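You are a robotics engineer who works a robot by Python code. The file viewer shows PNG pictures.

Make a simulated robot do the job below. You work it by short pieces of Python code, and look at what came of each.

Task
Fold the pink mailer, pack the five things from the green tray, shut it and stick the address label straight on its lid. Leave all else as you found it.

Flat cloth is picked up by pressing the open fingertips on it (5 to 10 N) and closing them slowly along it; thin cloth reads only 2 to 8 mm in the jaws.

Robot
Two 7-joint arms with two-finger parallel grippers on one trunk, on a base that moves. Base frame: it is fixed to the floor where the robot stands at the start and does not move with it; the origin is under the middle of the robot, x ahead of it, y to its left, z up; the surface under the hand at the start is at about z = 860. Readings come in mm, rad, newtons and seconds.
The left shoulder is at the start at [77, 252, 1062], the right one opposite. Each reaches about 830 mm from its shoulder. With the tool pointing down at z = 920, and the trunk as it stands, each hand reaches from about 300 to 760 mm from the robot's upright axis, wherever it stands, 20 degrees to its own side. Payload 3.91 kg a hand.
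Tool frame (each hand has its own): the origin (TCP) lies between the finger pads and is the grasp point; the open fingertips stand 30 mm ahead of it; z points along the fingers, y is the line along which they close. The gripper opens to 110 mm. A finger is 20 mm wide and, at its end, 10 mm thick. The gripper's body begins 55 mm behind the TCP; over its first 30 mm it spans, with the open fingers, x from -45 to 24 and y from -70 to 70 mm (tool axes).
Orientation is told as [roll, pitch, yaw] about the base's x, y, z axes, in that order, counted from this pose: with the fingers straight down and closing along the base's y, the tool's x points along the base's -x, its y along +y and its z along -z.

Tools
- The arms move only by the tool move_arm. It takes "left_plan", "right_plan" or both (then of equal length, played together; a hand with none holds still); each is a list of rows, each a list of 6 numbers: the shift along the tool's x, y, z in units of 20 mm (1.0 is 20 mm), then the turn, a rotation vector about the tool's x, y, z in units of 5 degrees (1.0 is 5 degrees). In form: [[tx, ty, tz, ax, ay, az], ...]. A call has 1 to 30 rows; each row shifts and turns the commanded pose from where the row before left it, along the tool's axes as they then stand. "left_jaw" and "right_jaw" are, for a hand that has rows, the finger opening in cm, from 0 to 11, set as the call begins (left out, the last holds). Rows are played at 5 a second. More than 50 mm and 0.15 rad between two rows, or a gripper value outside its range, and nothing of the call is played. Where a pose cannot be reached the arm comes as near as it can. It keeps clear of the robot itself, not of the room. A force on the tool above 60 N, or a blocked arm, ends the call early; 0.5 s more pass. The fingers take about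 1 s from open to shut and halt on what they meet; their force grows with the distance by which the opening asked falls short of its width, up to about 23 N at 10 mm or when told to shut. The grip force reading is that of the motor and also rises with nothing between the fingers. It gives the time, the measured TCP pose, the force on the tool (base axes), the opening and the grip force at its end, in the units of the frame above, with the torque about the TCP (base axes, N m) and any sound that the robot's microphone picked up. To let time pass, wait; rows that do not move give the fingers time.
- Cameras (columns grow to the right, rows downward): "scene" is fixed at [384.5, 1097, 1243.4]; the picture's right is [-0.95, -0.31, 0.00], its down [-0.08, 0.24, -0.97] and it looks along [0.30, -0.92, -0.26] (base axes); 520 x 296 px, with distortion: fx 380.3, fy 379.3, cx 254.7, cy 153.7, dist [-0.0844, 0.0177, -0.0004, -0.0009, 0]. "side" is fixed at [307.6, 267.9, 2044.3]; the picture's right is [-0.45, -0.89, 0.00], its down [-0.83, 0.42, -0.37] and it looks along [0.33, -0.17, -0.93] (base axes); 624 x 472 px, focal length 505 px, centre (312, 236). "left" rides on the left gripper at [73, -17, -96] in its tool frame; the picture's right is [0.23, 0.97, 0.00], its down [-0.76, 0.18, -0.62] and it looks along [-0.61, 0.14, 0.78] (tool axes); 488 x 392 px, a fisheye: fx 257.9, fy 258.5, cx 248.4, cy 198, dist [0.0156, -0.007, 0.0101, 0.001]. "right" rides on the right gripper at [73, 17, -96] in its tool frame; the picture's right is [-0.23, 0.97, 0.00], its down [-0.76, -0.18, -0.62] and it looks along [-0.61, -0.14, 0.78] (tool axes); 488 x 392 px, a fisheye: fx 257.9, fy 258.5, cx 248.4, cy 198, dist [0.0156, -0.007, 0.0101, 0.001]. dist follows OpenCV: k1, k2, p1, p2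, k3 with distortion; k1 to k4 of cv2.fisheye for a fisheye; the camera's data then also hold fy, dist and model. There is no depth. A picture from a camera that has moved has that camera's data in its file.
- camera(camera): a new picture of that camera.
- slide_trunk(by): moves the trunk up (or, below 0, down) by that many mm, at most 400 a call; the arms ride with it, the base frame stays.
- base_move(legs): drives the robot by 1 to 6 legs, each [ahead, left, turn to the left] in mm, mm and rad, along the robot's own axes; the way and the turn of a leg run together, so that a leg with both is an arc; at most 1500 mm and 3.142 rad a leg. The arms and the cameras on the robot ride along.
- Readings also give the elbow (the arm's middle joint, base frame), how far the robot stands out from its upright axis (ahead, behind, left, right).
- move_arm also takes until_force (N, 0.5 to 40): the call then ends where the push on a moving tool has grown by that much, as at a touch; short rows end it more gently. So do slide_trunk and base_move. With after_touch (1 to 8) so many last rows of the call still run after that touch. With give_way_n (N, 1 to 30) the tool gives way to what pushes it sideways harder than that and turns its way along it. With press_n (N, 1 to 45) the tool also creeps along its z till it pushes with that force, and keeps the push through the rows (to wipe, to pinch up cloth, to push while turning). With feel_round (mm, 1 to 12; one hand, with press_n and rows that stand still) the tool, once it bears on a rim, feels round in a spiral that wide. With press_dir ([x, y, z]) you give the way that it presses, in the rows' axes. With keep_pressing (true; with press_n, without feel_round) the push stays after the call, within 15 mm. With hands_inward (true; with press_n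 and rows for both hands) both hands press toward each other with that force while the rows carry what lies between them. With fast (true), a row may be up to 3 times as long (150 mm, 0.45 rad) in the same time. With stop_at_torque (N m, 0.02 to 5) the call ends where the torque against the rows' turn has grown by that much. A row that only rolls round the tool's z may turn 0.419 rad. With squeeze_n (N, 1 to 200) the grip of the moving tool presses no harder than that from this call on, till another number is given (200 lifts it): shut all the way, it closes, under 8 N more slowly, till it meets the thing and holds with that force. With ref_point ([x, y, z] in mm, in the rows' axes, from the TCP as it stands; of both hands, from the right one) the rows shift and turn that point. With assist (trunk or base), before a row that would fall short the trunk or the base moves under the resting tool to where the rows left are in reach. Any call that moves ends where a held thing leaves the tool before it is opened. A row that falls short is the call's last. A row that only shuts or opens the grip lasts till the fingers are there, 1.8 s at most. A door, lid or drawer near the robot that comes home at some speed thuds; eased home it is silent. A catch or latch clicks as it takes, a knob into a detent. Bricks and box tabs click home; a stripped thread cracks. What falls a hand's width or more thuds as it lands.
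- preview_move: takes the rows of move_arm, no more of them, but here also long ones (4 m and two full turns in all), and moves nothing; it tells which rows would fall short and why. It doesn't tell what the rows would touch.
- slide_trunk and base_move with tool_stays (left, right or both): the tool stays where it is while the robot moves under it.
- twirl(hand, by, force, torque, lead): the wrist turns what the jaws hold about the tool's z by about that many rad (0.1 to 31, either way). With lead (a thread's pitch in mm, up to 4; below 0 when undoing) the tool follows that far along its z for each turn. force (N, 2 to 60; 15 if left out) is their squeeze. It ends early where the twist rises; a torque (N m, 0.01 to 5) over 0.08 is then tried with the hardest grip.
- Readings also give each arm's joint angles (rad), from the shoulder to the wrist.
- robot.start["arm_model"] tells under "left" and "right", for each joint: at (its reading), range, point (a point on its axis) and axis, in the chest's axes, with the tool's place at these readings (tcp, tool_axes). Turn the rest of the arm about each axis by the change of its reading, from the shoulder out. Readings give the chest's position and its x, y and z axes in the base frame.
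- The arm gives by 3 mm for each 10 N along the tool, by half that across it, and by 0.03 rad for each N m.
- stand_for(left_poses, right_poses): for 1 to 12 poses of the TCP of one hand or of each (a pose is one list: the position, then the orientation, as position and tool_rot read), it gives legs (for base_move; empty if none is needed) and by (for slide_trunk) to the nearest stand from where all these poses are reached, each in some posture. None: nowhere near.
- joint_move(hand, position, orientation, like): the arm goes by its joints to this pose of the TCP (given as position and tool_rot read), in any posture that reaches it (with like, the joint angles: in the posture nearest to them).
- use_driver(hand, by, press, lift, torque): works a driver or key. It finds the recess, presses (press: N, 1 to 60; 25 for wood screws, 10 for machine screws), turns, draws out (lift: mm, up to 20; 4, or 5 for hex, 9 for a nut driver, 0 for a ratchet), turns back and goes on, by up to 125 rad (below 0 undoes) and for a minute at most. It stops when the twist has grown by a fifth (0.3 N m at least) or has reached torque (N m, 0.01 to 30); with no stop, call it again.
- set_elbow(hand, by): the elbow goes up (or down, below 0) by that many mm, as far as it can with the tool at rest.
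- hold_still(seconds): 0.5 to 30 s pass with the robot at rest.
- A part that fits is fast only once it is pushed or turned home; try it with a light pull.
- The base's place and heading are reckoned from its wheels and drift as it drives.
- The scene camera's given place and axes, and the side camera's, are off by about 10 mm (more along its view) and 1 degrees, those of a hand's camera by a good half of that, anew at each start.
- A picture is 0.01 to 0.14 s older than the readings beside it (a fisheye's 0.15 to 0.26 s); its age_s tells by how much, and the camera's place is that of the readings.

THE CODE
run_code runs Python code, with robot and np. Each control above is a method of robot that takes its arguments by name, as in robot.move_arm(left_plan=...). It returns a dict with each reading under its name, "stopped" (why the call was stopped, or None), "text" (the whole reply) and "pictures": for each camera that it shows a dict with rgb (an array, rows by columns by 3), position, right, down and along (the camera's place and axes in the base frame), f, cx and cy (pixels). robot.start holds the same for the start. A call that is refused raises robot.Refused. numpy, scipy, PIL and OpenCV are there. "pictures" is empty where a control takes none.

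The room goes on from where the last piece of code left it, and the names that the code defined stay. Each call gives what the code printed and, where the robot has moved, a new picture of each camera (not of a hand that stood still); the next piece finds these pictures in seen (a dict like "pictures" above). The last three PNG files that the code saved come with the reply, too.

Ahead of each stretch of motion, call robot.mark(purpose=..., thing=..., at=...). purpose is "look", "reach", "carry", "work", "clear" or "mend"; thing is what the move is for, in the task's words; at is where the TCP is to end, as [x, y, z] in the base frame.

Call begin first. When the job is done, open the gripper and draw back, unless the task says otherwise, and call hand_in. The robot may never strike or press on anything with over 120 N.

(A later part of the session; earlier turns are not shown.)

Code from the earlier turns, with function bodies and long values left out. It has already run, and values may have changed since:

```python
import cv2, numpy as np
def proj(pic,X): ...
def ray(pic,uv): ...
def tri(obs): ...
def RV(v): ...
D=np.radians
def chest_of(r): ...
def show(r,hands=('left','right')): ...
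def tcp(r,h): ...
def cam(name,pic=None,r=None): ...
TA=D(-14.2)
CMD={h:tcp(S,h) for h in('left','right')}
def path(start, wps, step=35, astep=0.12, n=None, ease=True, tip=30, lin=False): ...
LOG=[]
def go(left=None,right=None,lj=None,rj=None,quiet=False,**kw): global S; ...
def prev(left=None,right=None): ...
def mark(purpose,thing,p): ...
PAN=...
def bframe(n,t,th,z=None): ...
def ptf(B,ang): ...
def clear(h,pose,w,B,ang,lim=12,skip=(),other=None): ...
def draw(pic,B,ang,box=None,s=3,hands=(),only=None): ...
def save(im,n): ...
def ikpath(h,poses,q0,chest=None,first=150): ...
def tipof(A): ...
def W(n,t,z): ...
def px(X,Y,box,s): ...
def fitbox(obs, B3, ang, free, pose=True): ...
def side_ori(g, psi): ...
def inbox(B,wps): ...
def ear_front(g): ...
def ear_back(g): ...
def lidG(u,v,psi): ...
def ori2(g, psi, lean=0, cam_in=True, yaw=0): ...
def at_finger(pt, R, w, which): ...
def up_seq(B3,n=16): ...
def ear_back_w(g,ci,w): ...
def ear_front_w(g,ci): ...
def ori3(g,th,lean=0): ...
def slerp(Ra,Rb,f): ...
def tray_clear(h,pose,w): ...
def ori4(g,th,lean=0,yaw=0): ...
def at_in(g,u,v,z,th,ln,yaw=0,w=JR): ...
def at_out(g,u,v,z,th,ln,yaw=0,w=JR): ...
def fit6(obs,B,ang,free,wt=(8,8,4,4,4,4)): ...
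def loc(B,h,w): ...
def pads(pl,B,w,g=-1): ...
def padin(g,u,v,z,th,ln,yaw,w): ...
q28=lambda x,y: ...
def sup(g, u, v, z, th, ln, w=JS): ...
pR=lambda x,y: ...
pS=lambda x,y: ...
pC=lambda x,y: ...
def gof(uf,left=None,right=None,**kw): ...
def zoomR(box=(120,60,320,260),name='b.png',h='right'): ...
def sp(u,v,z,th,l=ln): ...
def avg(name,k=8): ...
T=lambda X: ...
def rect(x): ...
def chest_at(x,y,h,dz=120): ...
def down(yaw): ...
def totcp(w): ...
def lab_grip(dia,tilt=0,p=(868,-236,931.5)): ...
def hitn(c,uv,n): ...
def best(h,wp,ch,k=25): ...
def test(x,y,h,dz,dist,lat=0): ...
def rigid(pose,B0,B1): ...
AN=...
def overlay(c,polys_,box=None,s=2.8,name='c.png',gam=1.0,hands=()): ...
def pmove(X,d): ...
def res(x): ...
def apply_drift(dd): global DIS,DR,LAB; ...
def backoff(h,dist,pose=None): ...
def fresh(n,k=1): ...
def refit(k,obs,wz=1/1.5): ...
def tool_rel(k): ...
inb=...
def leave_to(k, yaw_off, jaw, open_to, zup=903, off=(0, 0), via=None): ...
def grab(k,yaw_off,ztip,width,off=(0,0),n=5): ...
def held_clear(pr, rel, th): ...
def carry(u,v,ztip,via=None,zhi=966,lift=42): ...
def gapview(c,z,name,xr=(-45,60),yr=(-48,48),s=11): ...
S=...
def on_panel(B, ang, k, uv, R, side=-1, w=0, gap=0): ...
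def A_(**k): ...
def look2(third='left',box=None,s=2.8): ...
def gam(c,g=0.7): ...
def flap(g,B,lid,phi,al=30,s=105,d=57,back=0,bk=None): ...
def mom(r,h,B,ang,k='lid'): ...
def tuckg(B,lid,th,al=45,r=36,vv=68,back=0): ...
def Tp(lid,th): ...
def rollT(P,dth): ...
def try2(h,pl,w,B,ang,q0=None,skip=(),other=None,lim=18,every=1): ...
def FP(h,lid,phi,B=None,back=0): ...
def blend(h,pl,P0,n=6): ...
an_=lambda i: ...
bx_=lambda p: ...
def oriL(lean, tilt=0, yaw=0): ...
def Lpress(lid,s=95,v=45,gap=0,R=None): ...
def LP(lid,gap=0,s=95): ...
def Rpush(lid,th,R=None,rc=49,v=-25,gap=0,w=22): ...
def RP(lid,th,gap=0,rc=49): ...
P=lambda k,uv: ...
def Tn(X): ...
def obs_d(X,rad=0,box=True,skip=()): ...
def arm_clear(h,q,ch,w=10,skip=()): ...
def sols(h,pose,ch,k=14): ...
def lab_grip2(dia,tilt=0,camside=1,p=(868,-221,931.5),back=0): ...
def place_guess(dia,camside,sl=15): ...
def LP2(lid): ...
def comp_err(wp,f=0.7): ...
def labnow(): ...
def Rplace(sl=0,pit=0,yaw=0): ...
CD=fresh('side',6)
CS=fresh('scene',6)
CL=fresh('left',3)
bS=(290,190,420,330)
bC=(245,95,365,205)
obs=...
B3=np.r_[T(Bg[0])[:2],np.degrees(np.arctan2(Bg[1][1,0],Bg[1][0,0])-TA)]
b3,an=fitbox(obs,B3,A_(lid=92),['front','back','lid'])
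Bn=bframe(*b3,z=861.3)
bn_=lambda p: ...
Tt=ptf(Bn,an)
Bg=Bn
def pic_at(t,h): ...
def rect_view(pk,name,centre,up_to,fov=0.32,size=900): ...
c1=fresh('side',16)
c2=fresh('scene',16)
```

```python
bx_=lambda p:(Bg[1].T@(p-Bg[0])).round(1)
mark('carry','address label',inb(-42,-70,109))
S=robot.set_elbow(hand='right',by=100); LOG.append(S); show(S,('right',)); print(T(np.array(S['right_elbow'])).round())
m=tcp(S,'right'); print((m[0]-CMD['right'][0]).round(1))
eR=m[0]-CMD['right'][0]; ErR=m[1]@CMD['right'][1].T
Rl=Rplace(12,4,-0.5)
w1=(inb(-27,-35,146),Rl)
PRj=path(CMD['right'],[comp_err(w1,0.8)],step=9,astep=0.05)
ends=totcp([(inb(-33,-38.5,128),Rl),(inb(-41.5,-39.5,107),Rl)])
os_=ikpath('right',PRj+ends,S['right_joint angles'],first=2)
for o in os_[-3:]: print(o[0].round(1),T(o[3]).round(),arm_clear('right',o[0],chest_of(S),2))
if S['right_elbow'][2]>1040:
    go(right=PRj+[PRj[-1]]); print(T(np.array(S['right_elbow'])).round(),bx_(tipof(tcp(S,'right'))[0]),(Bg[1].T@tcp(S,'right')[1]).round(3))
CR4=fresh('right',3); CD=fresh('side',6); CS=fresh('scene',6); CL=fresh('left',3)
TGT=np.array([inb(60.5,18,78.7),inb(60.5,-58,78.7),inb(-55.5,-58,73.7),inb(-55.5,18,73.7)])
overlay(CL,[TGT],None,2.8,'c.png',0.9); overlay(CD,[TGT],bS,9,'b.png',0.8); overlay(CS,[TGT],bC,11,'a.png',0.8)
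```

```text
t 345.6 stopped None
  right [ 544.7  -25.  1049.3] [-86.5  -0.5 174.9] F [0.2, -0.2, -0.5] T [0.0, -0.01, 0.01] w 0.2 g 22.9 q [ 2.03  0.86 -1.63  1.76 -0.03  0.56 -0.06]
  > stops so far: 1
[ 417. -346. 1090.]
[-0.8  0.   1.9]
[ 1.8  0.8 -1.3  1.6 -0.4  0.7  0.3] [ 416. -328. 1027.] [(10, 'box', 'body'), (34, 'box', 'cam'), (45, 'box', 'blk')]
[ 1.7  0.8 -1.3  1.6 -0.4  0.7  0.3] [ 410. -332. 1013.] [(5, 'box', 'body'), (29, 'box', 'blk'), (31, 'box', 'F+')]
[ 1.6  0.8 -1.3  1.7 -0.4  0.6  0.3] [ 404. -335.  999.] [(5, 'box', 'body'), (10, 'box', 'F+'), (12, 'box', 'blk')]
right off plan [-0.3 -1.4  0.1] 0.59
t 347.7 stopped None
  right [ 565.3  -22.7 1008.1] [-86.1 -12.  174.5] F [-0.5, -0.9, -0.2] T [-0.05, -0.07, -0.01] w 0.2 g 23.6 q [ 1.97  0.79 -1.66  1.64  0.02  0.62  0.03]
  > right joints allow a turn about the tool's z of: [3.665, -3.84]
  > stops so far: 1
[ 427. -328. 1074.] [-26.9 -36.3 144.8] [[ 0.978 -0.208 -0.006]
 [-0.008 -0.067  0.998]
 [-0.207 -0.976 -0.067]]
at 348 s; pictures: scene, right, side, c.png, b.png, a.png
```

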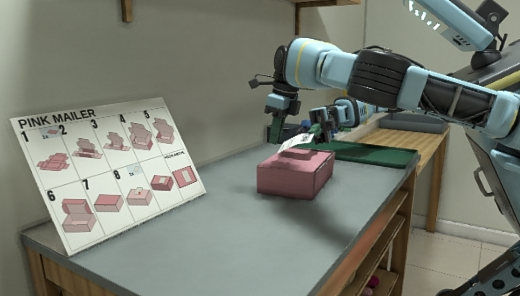

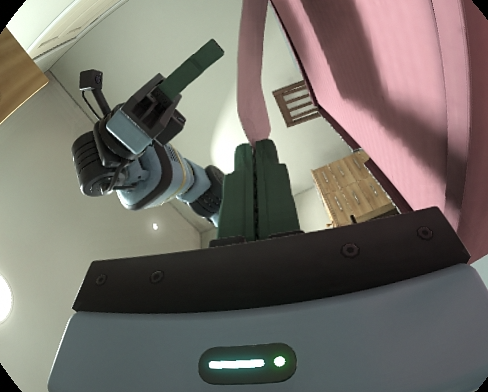

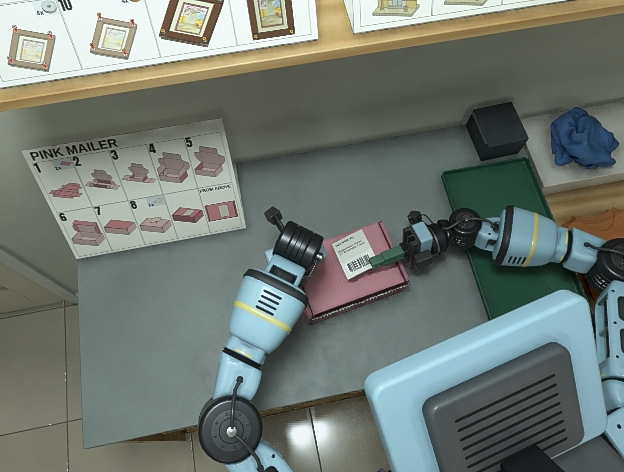

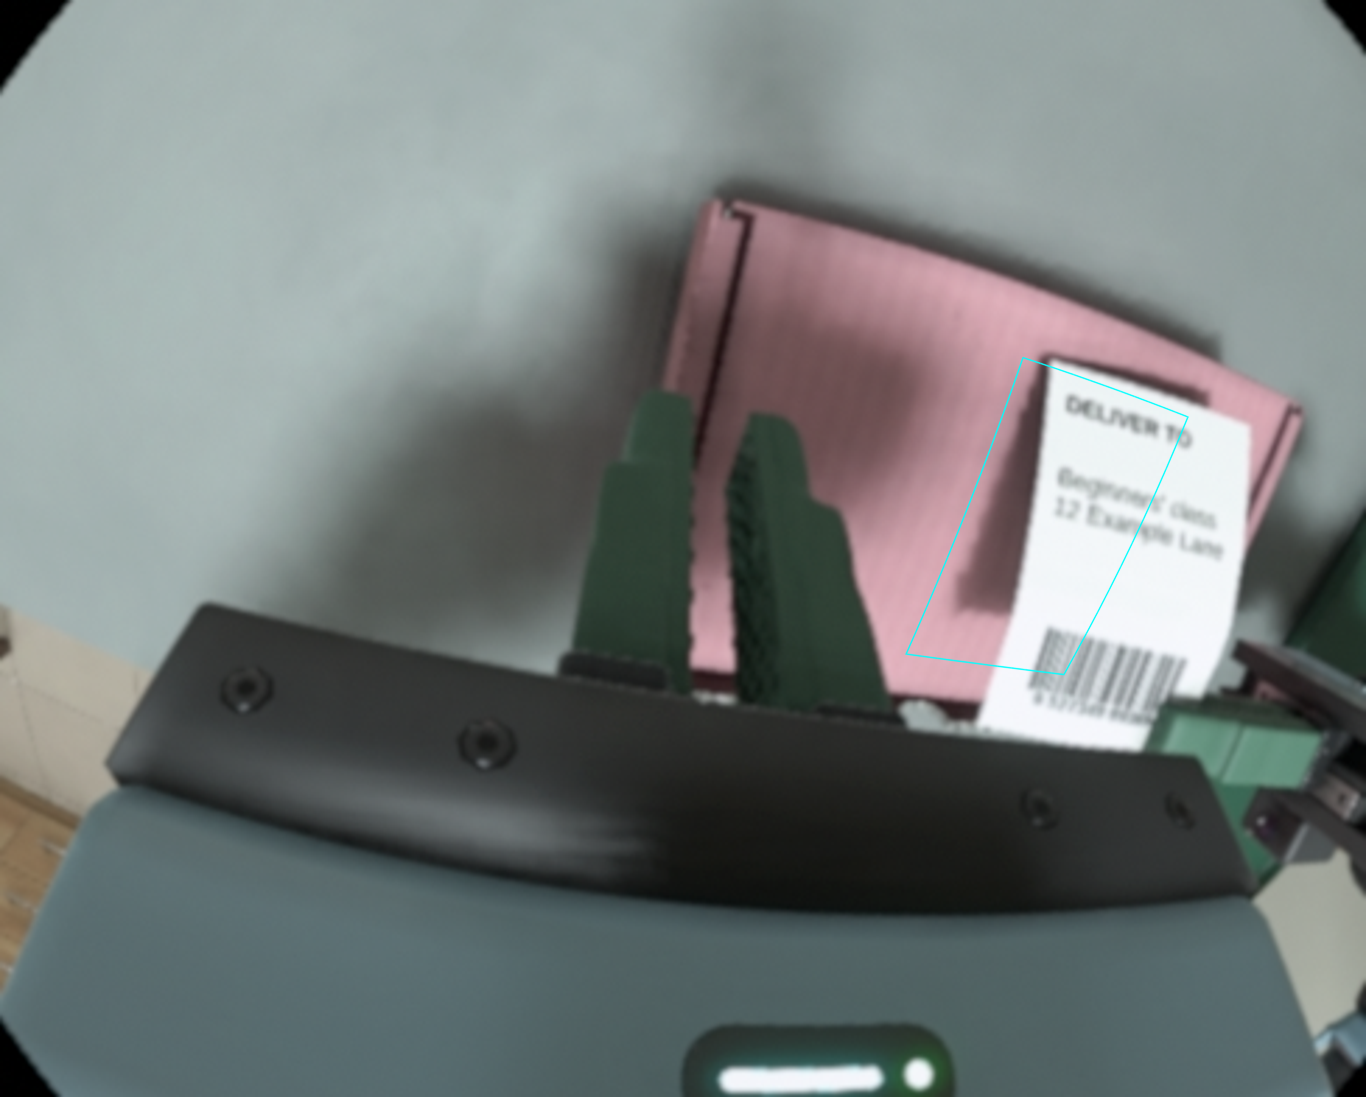

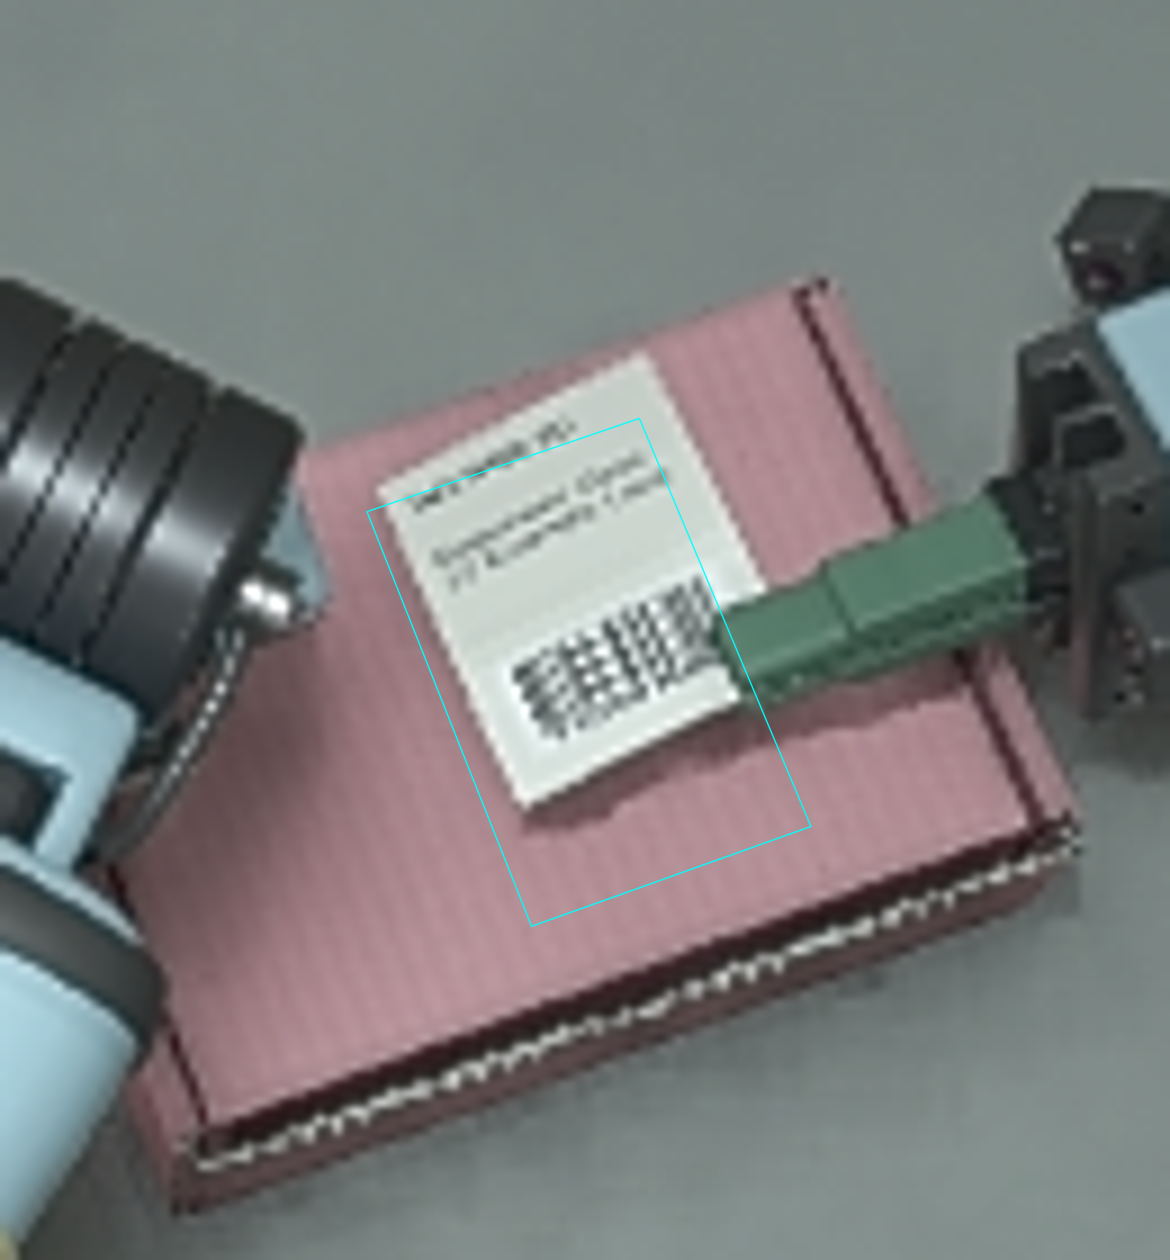

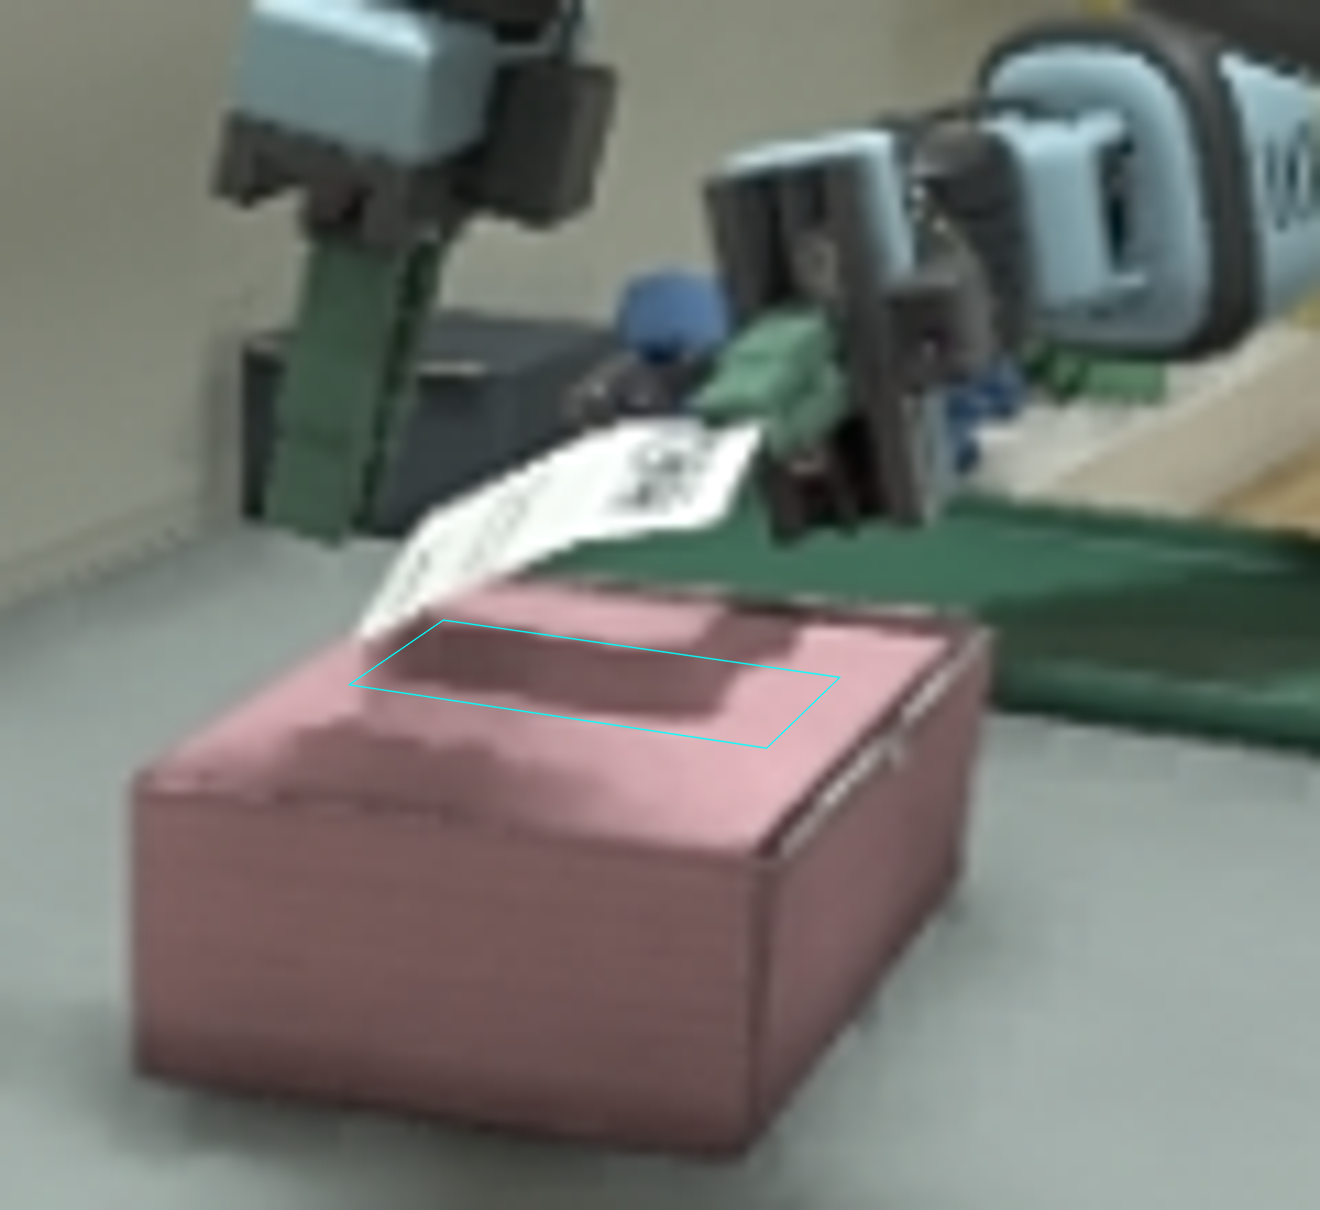

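```python
for nm,o in (('far-left',[(CD,px(377,494,bS,9)),(CS,px(356,637,bC,11)),(CL,q28(1050,360))]),('far-right',[(CD,px(645,350,bS,9)),(CL,q28(1251,425)),(CS,px(430,517,bC,11))]),('near-left',[(CD,px(522,812,bS,9)),(CS,px(712,526,bC,11))])):
    X,e=tri(o); print(nm,bx_(X),[x.tolist() for x in e])
print('rigid',[bx_(X).tolist() for X in labnow()])
```

```text
far-left [61.  15.2 90.6] [[0.1, -0.5], [-0.5, 0.2], [-0.6, 2.5]]
far-right [ 67.  -59.9 108. ] [[0.3, 0.1], [-0.5, 0.9], [-0.5, -0.0]]
near-left [-40.9  20.  131.8] [[-0.3, -0.4], [0.4, 0.1]]
rigid [[-36.7, 20.2, 143.0], [-36.6, -56.0, 146.6], [77.8, -55.6, 122.6], [76.4, 20.8, 119.1]]
at 348 s; pictures: none, as the robot has not moved
```

```python
eR=tcp(S,'right')[0]-CMD['right'][0]; Rc=CMD['right'][1]
wps=[(inb(*q)-eR,Rc) for q in [(-27.5,-36.2,133),(-34.5,-38.2,120),(-40.3,-39.3,108.5)]]
PRk=path(CMD['right'],wps,step=4.5)
mark('carry','address label',PRk[-1][0])
gof(4,right=PRk); print(T(np.array(S['right_elbow'])).round(),bx_(tipof(tcp(S,'right'))[0]))
CR4=fresh('right',3); CD=fresh('side',6); CS=fresh('scene',6); CL=fresh('left',3)
overlay(CL,[TGT],(300,90,488,290),6,'c.png',0.9); overlay(CD,[TGT],bS,9,'b.png',0.8); overlay(CS,[TGT],bC,11,'a.png',0.8)
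```

```text
right off plan [-1.3 -2.6  1.6] 0.53
t 350.3 stopped None
  right [550.4 -25.5 973.6] [-86.1 -11.9 174.5] F [-0.6, -0.4, -0.2] T [0.03, -0.01, 0.01] w 0.2 g 23.3 q [ 1.88  0.81 -1.64  1.67  0.    0.61 -0.04]
  > right joints allow a turn about the tool's z of: [3.665, -3.665]
  > stops so far: 1
[ 419. -335. 1051.] [-41.5 -40.4 110.3]
at 350 s; pictures: scene, right, side, c.png, b.png, a.png
```

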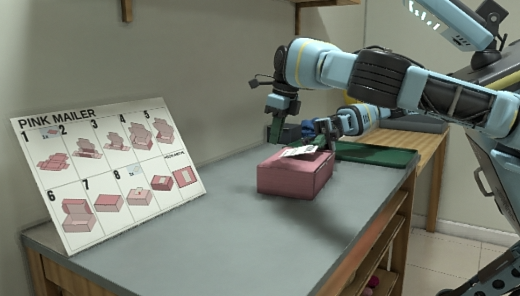

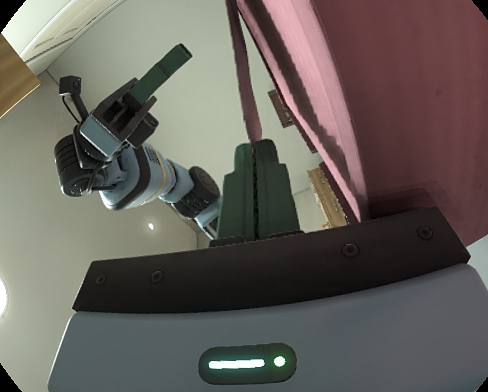

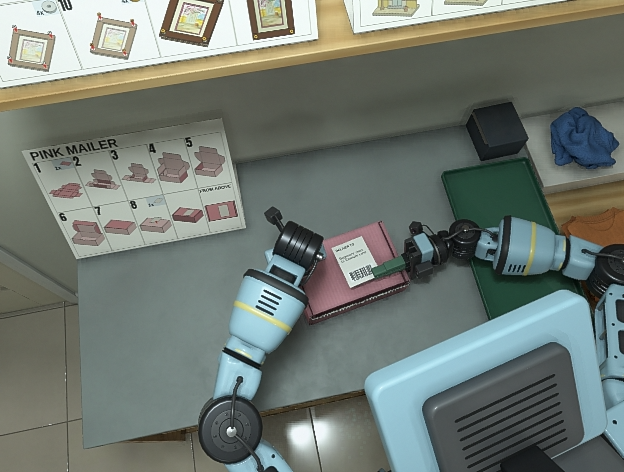

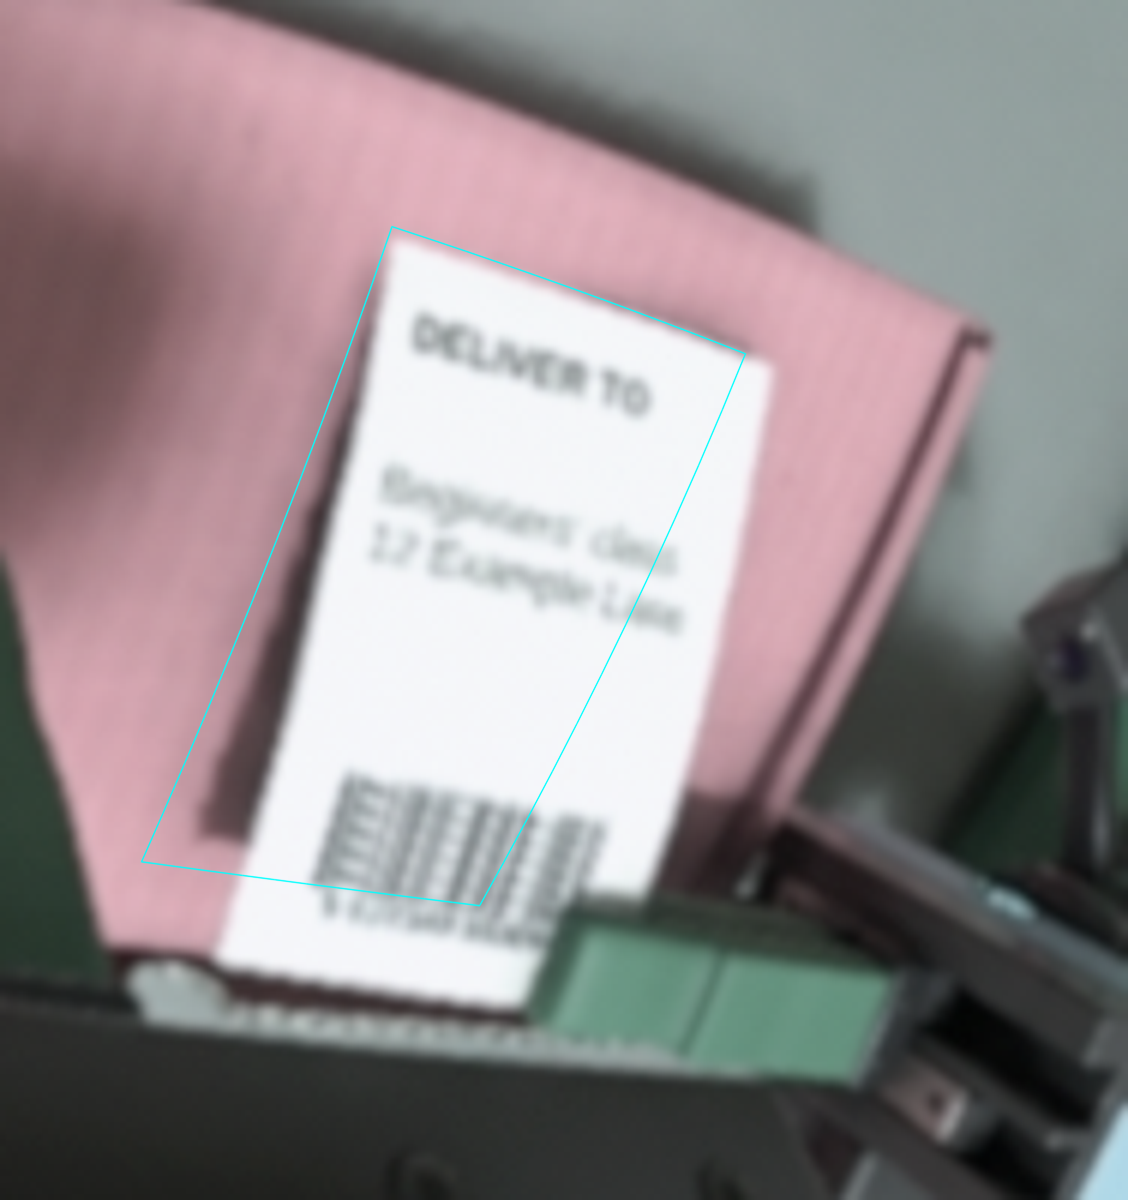

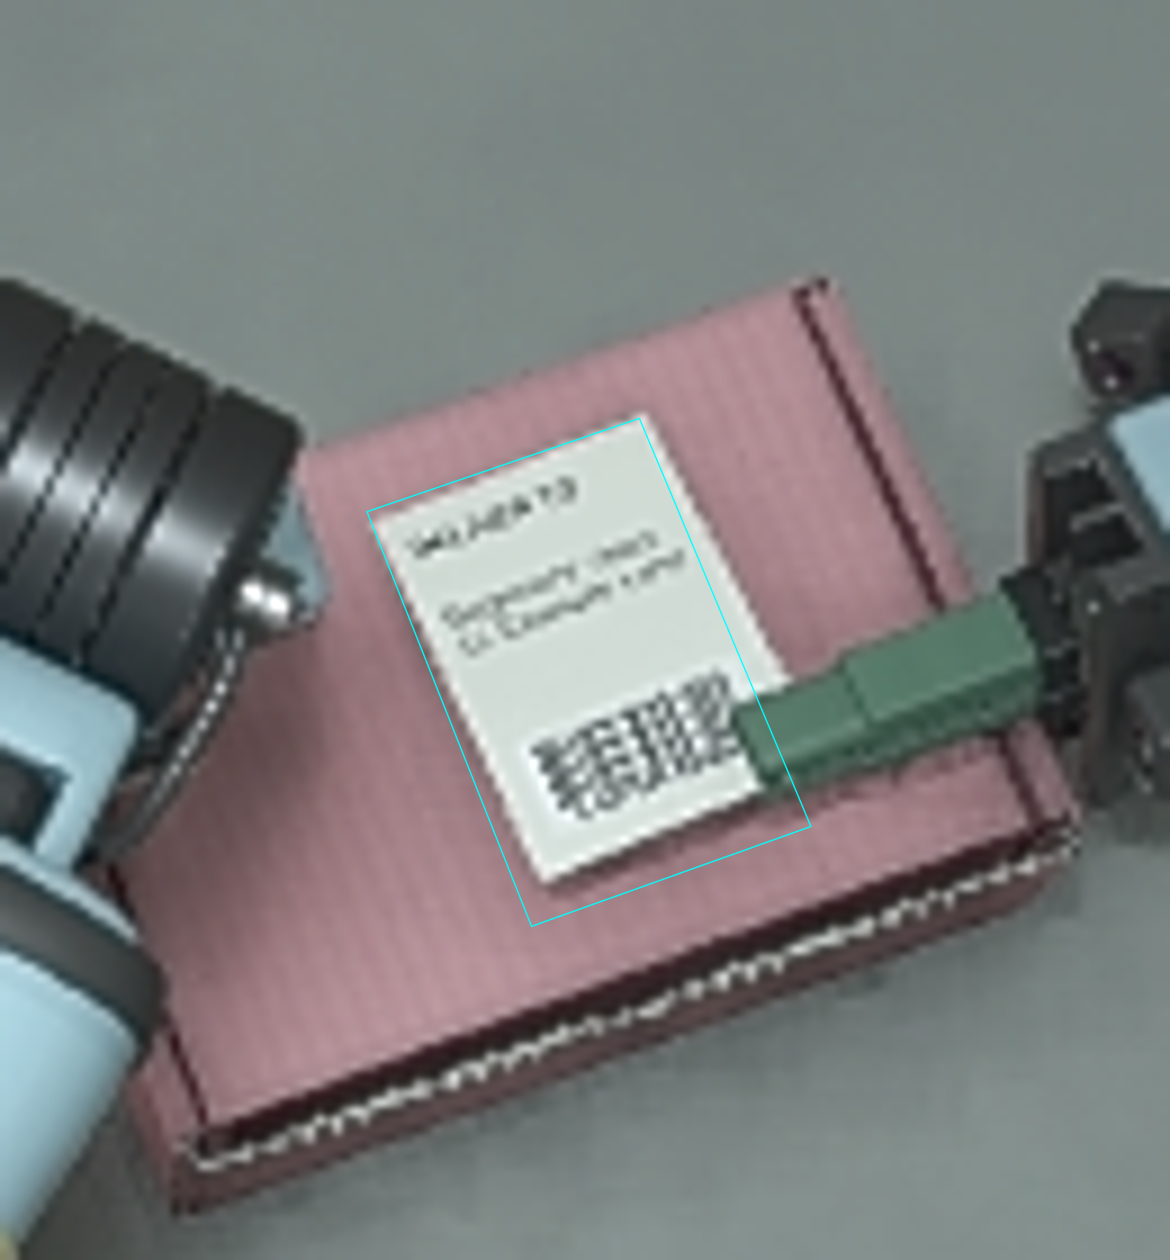

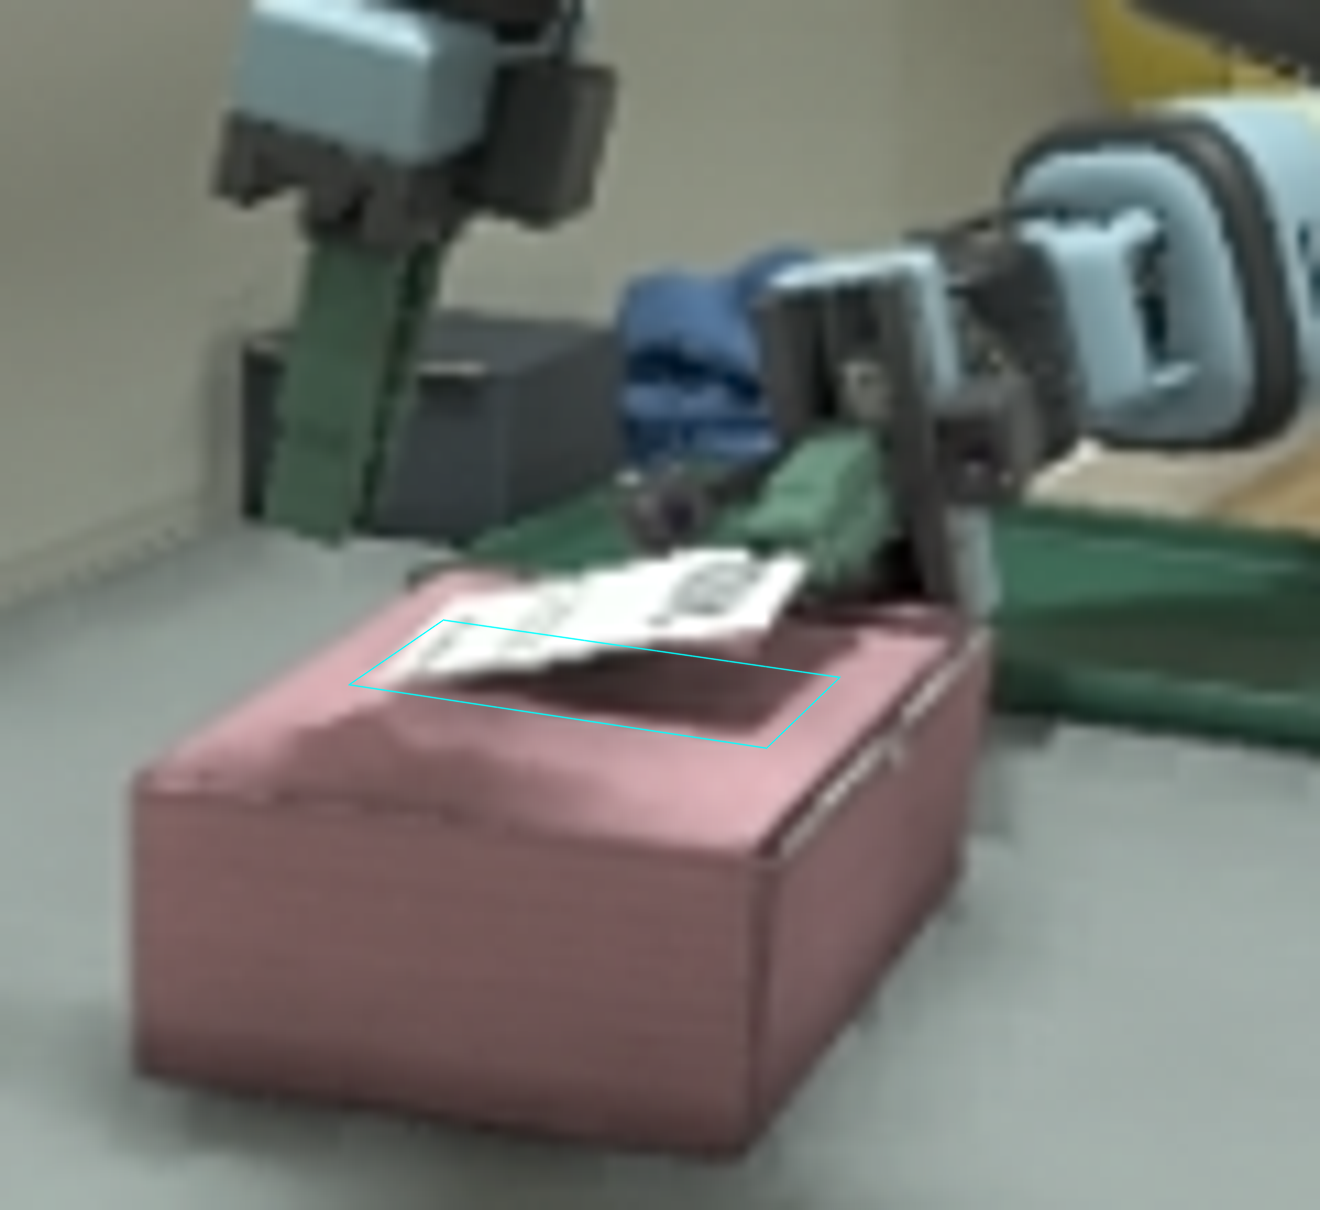

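```python
bLc=(300,90,488,290)
for nm,o in (('far-left',[(CD,px(372,515,bS,9)),(CL,px(396,240,bLc,6))]),('far-right',[(CD,px(645,412,bS,9)),(CL,px(773,369,bLc,6))]),('near-left',[(CD,px(541,886,bS,9)),(CS,px(760,628,bC,11)),(CL,px(216,962,bLc,6))])):
    X,e=tri(o); print(nm,bx_(X),[x.tolist() for x in e])
print('rigid',[bx_(X).tolist() for X in labnow()])
RLq=oriL(4,0)
def lidz(u): return 79.3-(79.8-u)*np.tan(D(2.4))
def Lat(u,v,h): return (inb(u,v,lidz(u)+h),RLq)
PLg=path(CMD['left'],[(inb(40,40,135),slerp(CMD['left'][1],RLq,0.6)),Lat(46,-17,22),Lat(46,-19,9)],step=20)
os_=ikpath('left',PLg,S['left_joint angles'],first=2)
for i in (len(PLg)//2,len(PLg)-1): print(os_[i][0].round(1),round(os_[i][2],2),T(os_[i][3]).round(),clear('left',PLg[i],30,Bg,AN,other=('right',CMD['right'],0),lim=40)[:4])
r=prev(left=PLg+totcp([Lat(46,-19,0),Lat(-40,-19,0)]))
```

```text
far-left [58.8 17.2 79.7] [[0.0, -0.0], [-0.1, 0.0]]
far-right [ 59.8 -58.8  85.4] [[0.0, -0.2], [-0.5, 0.3]]
near-left [-53.1  16.7 105.3] [[0.2, -0.6], [0.2, 0.0], [-1.1, 0.0]]
rigid [[-51.3, 16.1, 108.5], [-51.2, -60.1, 112.1], [63.2, -59.6, 88.3], [61.9, 16.7, 84.8]]
[ 2.3  0.  -1.7  0.9 -1.4  1.6  0.8] 0.44 [ 312.  371. 1180.] []
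[ 2.2 -0.2 -1.6  0.7 -1.5  1.6  0.7] 0.25 [ 325.  306. 1148.] [(9, 'lid', 'f+'), (9, 'lid', 'f-'), (25, 'back', 'f+'), (25, 'back', 'f-')]
every row is in reach
at 350 s; pictures: scene, side
```

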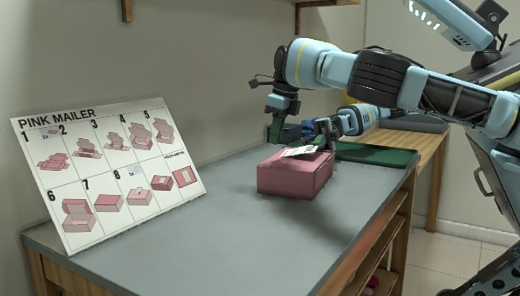

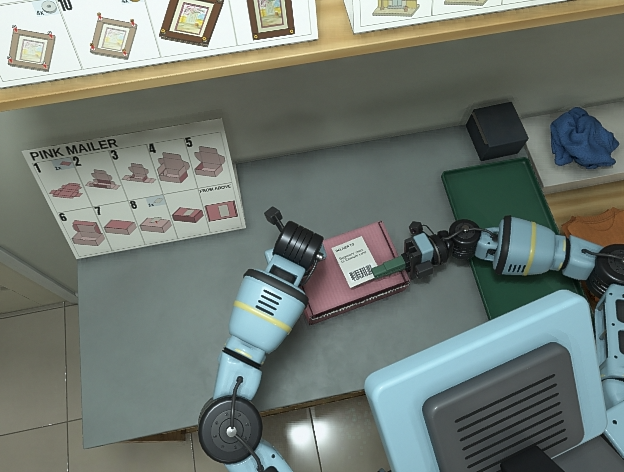

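```python
RLq=oriL(5,0)
PLg=path(CMD['left'],[(inb(42,40,135),slerp(CMD['left'][1],RLq,0.6)),Lat(49,-18,26),Lat(49,-20,11)],step=20); n=len(PLg)
t0,R_=tipof(CMD['right']); Rn=RV(Bg[1][:,1]*D(3.5))@R_
PRl=path(CMD['right'],[(t0+Bg[1]@np.array([-1.2,0.3,-8.0]),Rn)],n=n-3)
print(clear('right',(PRl[-1][0]+[-1,-1.5,1.6],PRl[-1][1]),8,Bg,AN,lim=12))
mark('reach','address label',totcp([Lat(49,-20,0)])[0][0])
go(left=PLg,right=PRl,lj=14); print(T(np.array(S['right_elbow'])).round(),bx_(tipof(tcp(S,'right'))[0]),bx_(tipof(tcp(S,'left'))[0]))
CR4=fresh('right',3); CS=fresh('scene',6); CL=fresh('left',3)
overlay(CL,[TGT],None,2.8,'c.png',0.9); overlay(CR4,[TGT],None,2.8,'b.png',0.8); overlay(CS,[TGT],bC,11,'a.png',0.8)
```

```text
[(5, 'outR', 'body'), (5, 'spR', 'body'), (7, 'inR', 'F+'), (7, 'outR', 'F+'), (7, 'spR', 'F+'), (8, 'efR', 'body')]
left off plan [-1.2  1.9 -3.6] 0.42
right off plan [-0.7 -2.9  2.2] 0.47
t 352.9 stopped None
  left [641.5  19.1 976.6] [  0.3   5.2 174.8] F [-0.1, -0.5, -0.7] T [-0.01, 0.0, -0.01] w 13.8 g 0.0 q [ 2.24 -0.13 -1.69  0.71 -1.42  1.53  0.73]
  right [549.8 -25.5 966.1] [-85.9 -15.4 174.5] F [-0.1, 0.3, -0.4] T [0.03, -0.01, 0.01] w 0.2 g 22.4 q [ 1.87  0.81 -1.65  1.66  0.02  0.61 -0.01]
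  > left joints allow a turn about the tool's z of: [3.665, -2.269]
  > right joints allow a turn about the tool's z of: [3.665, -3.84]
  > stops so far: 1
[ 419. -335. 1049.] [-42.3 -40.4 102.7] [ 48.2 -18.1  85.4]
at 353 s; pictures: scene, right, left, side, c.png, b.png, a.png
```

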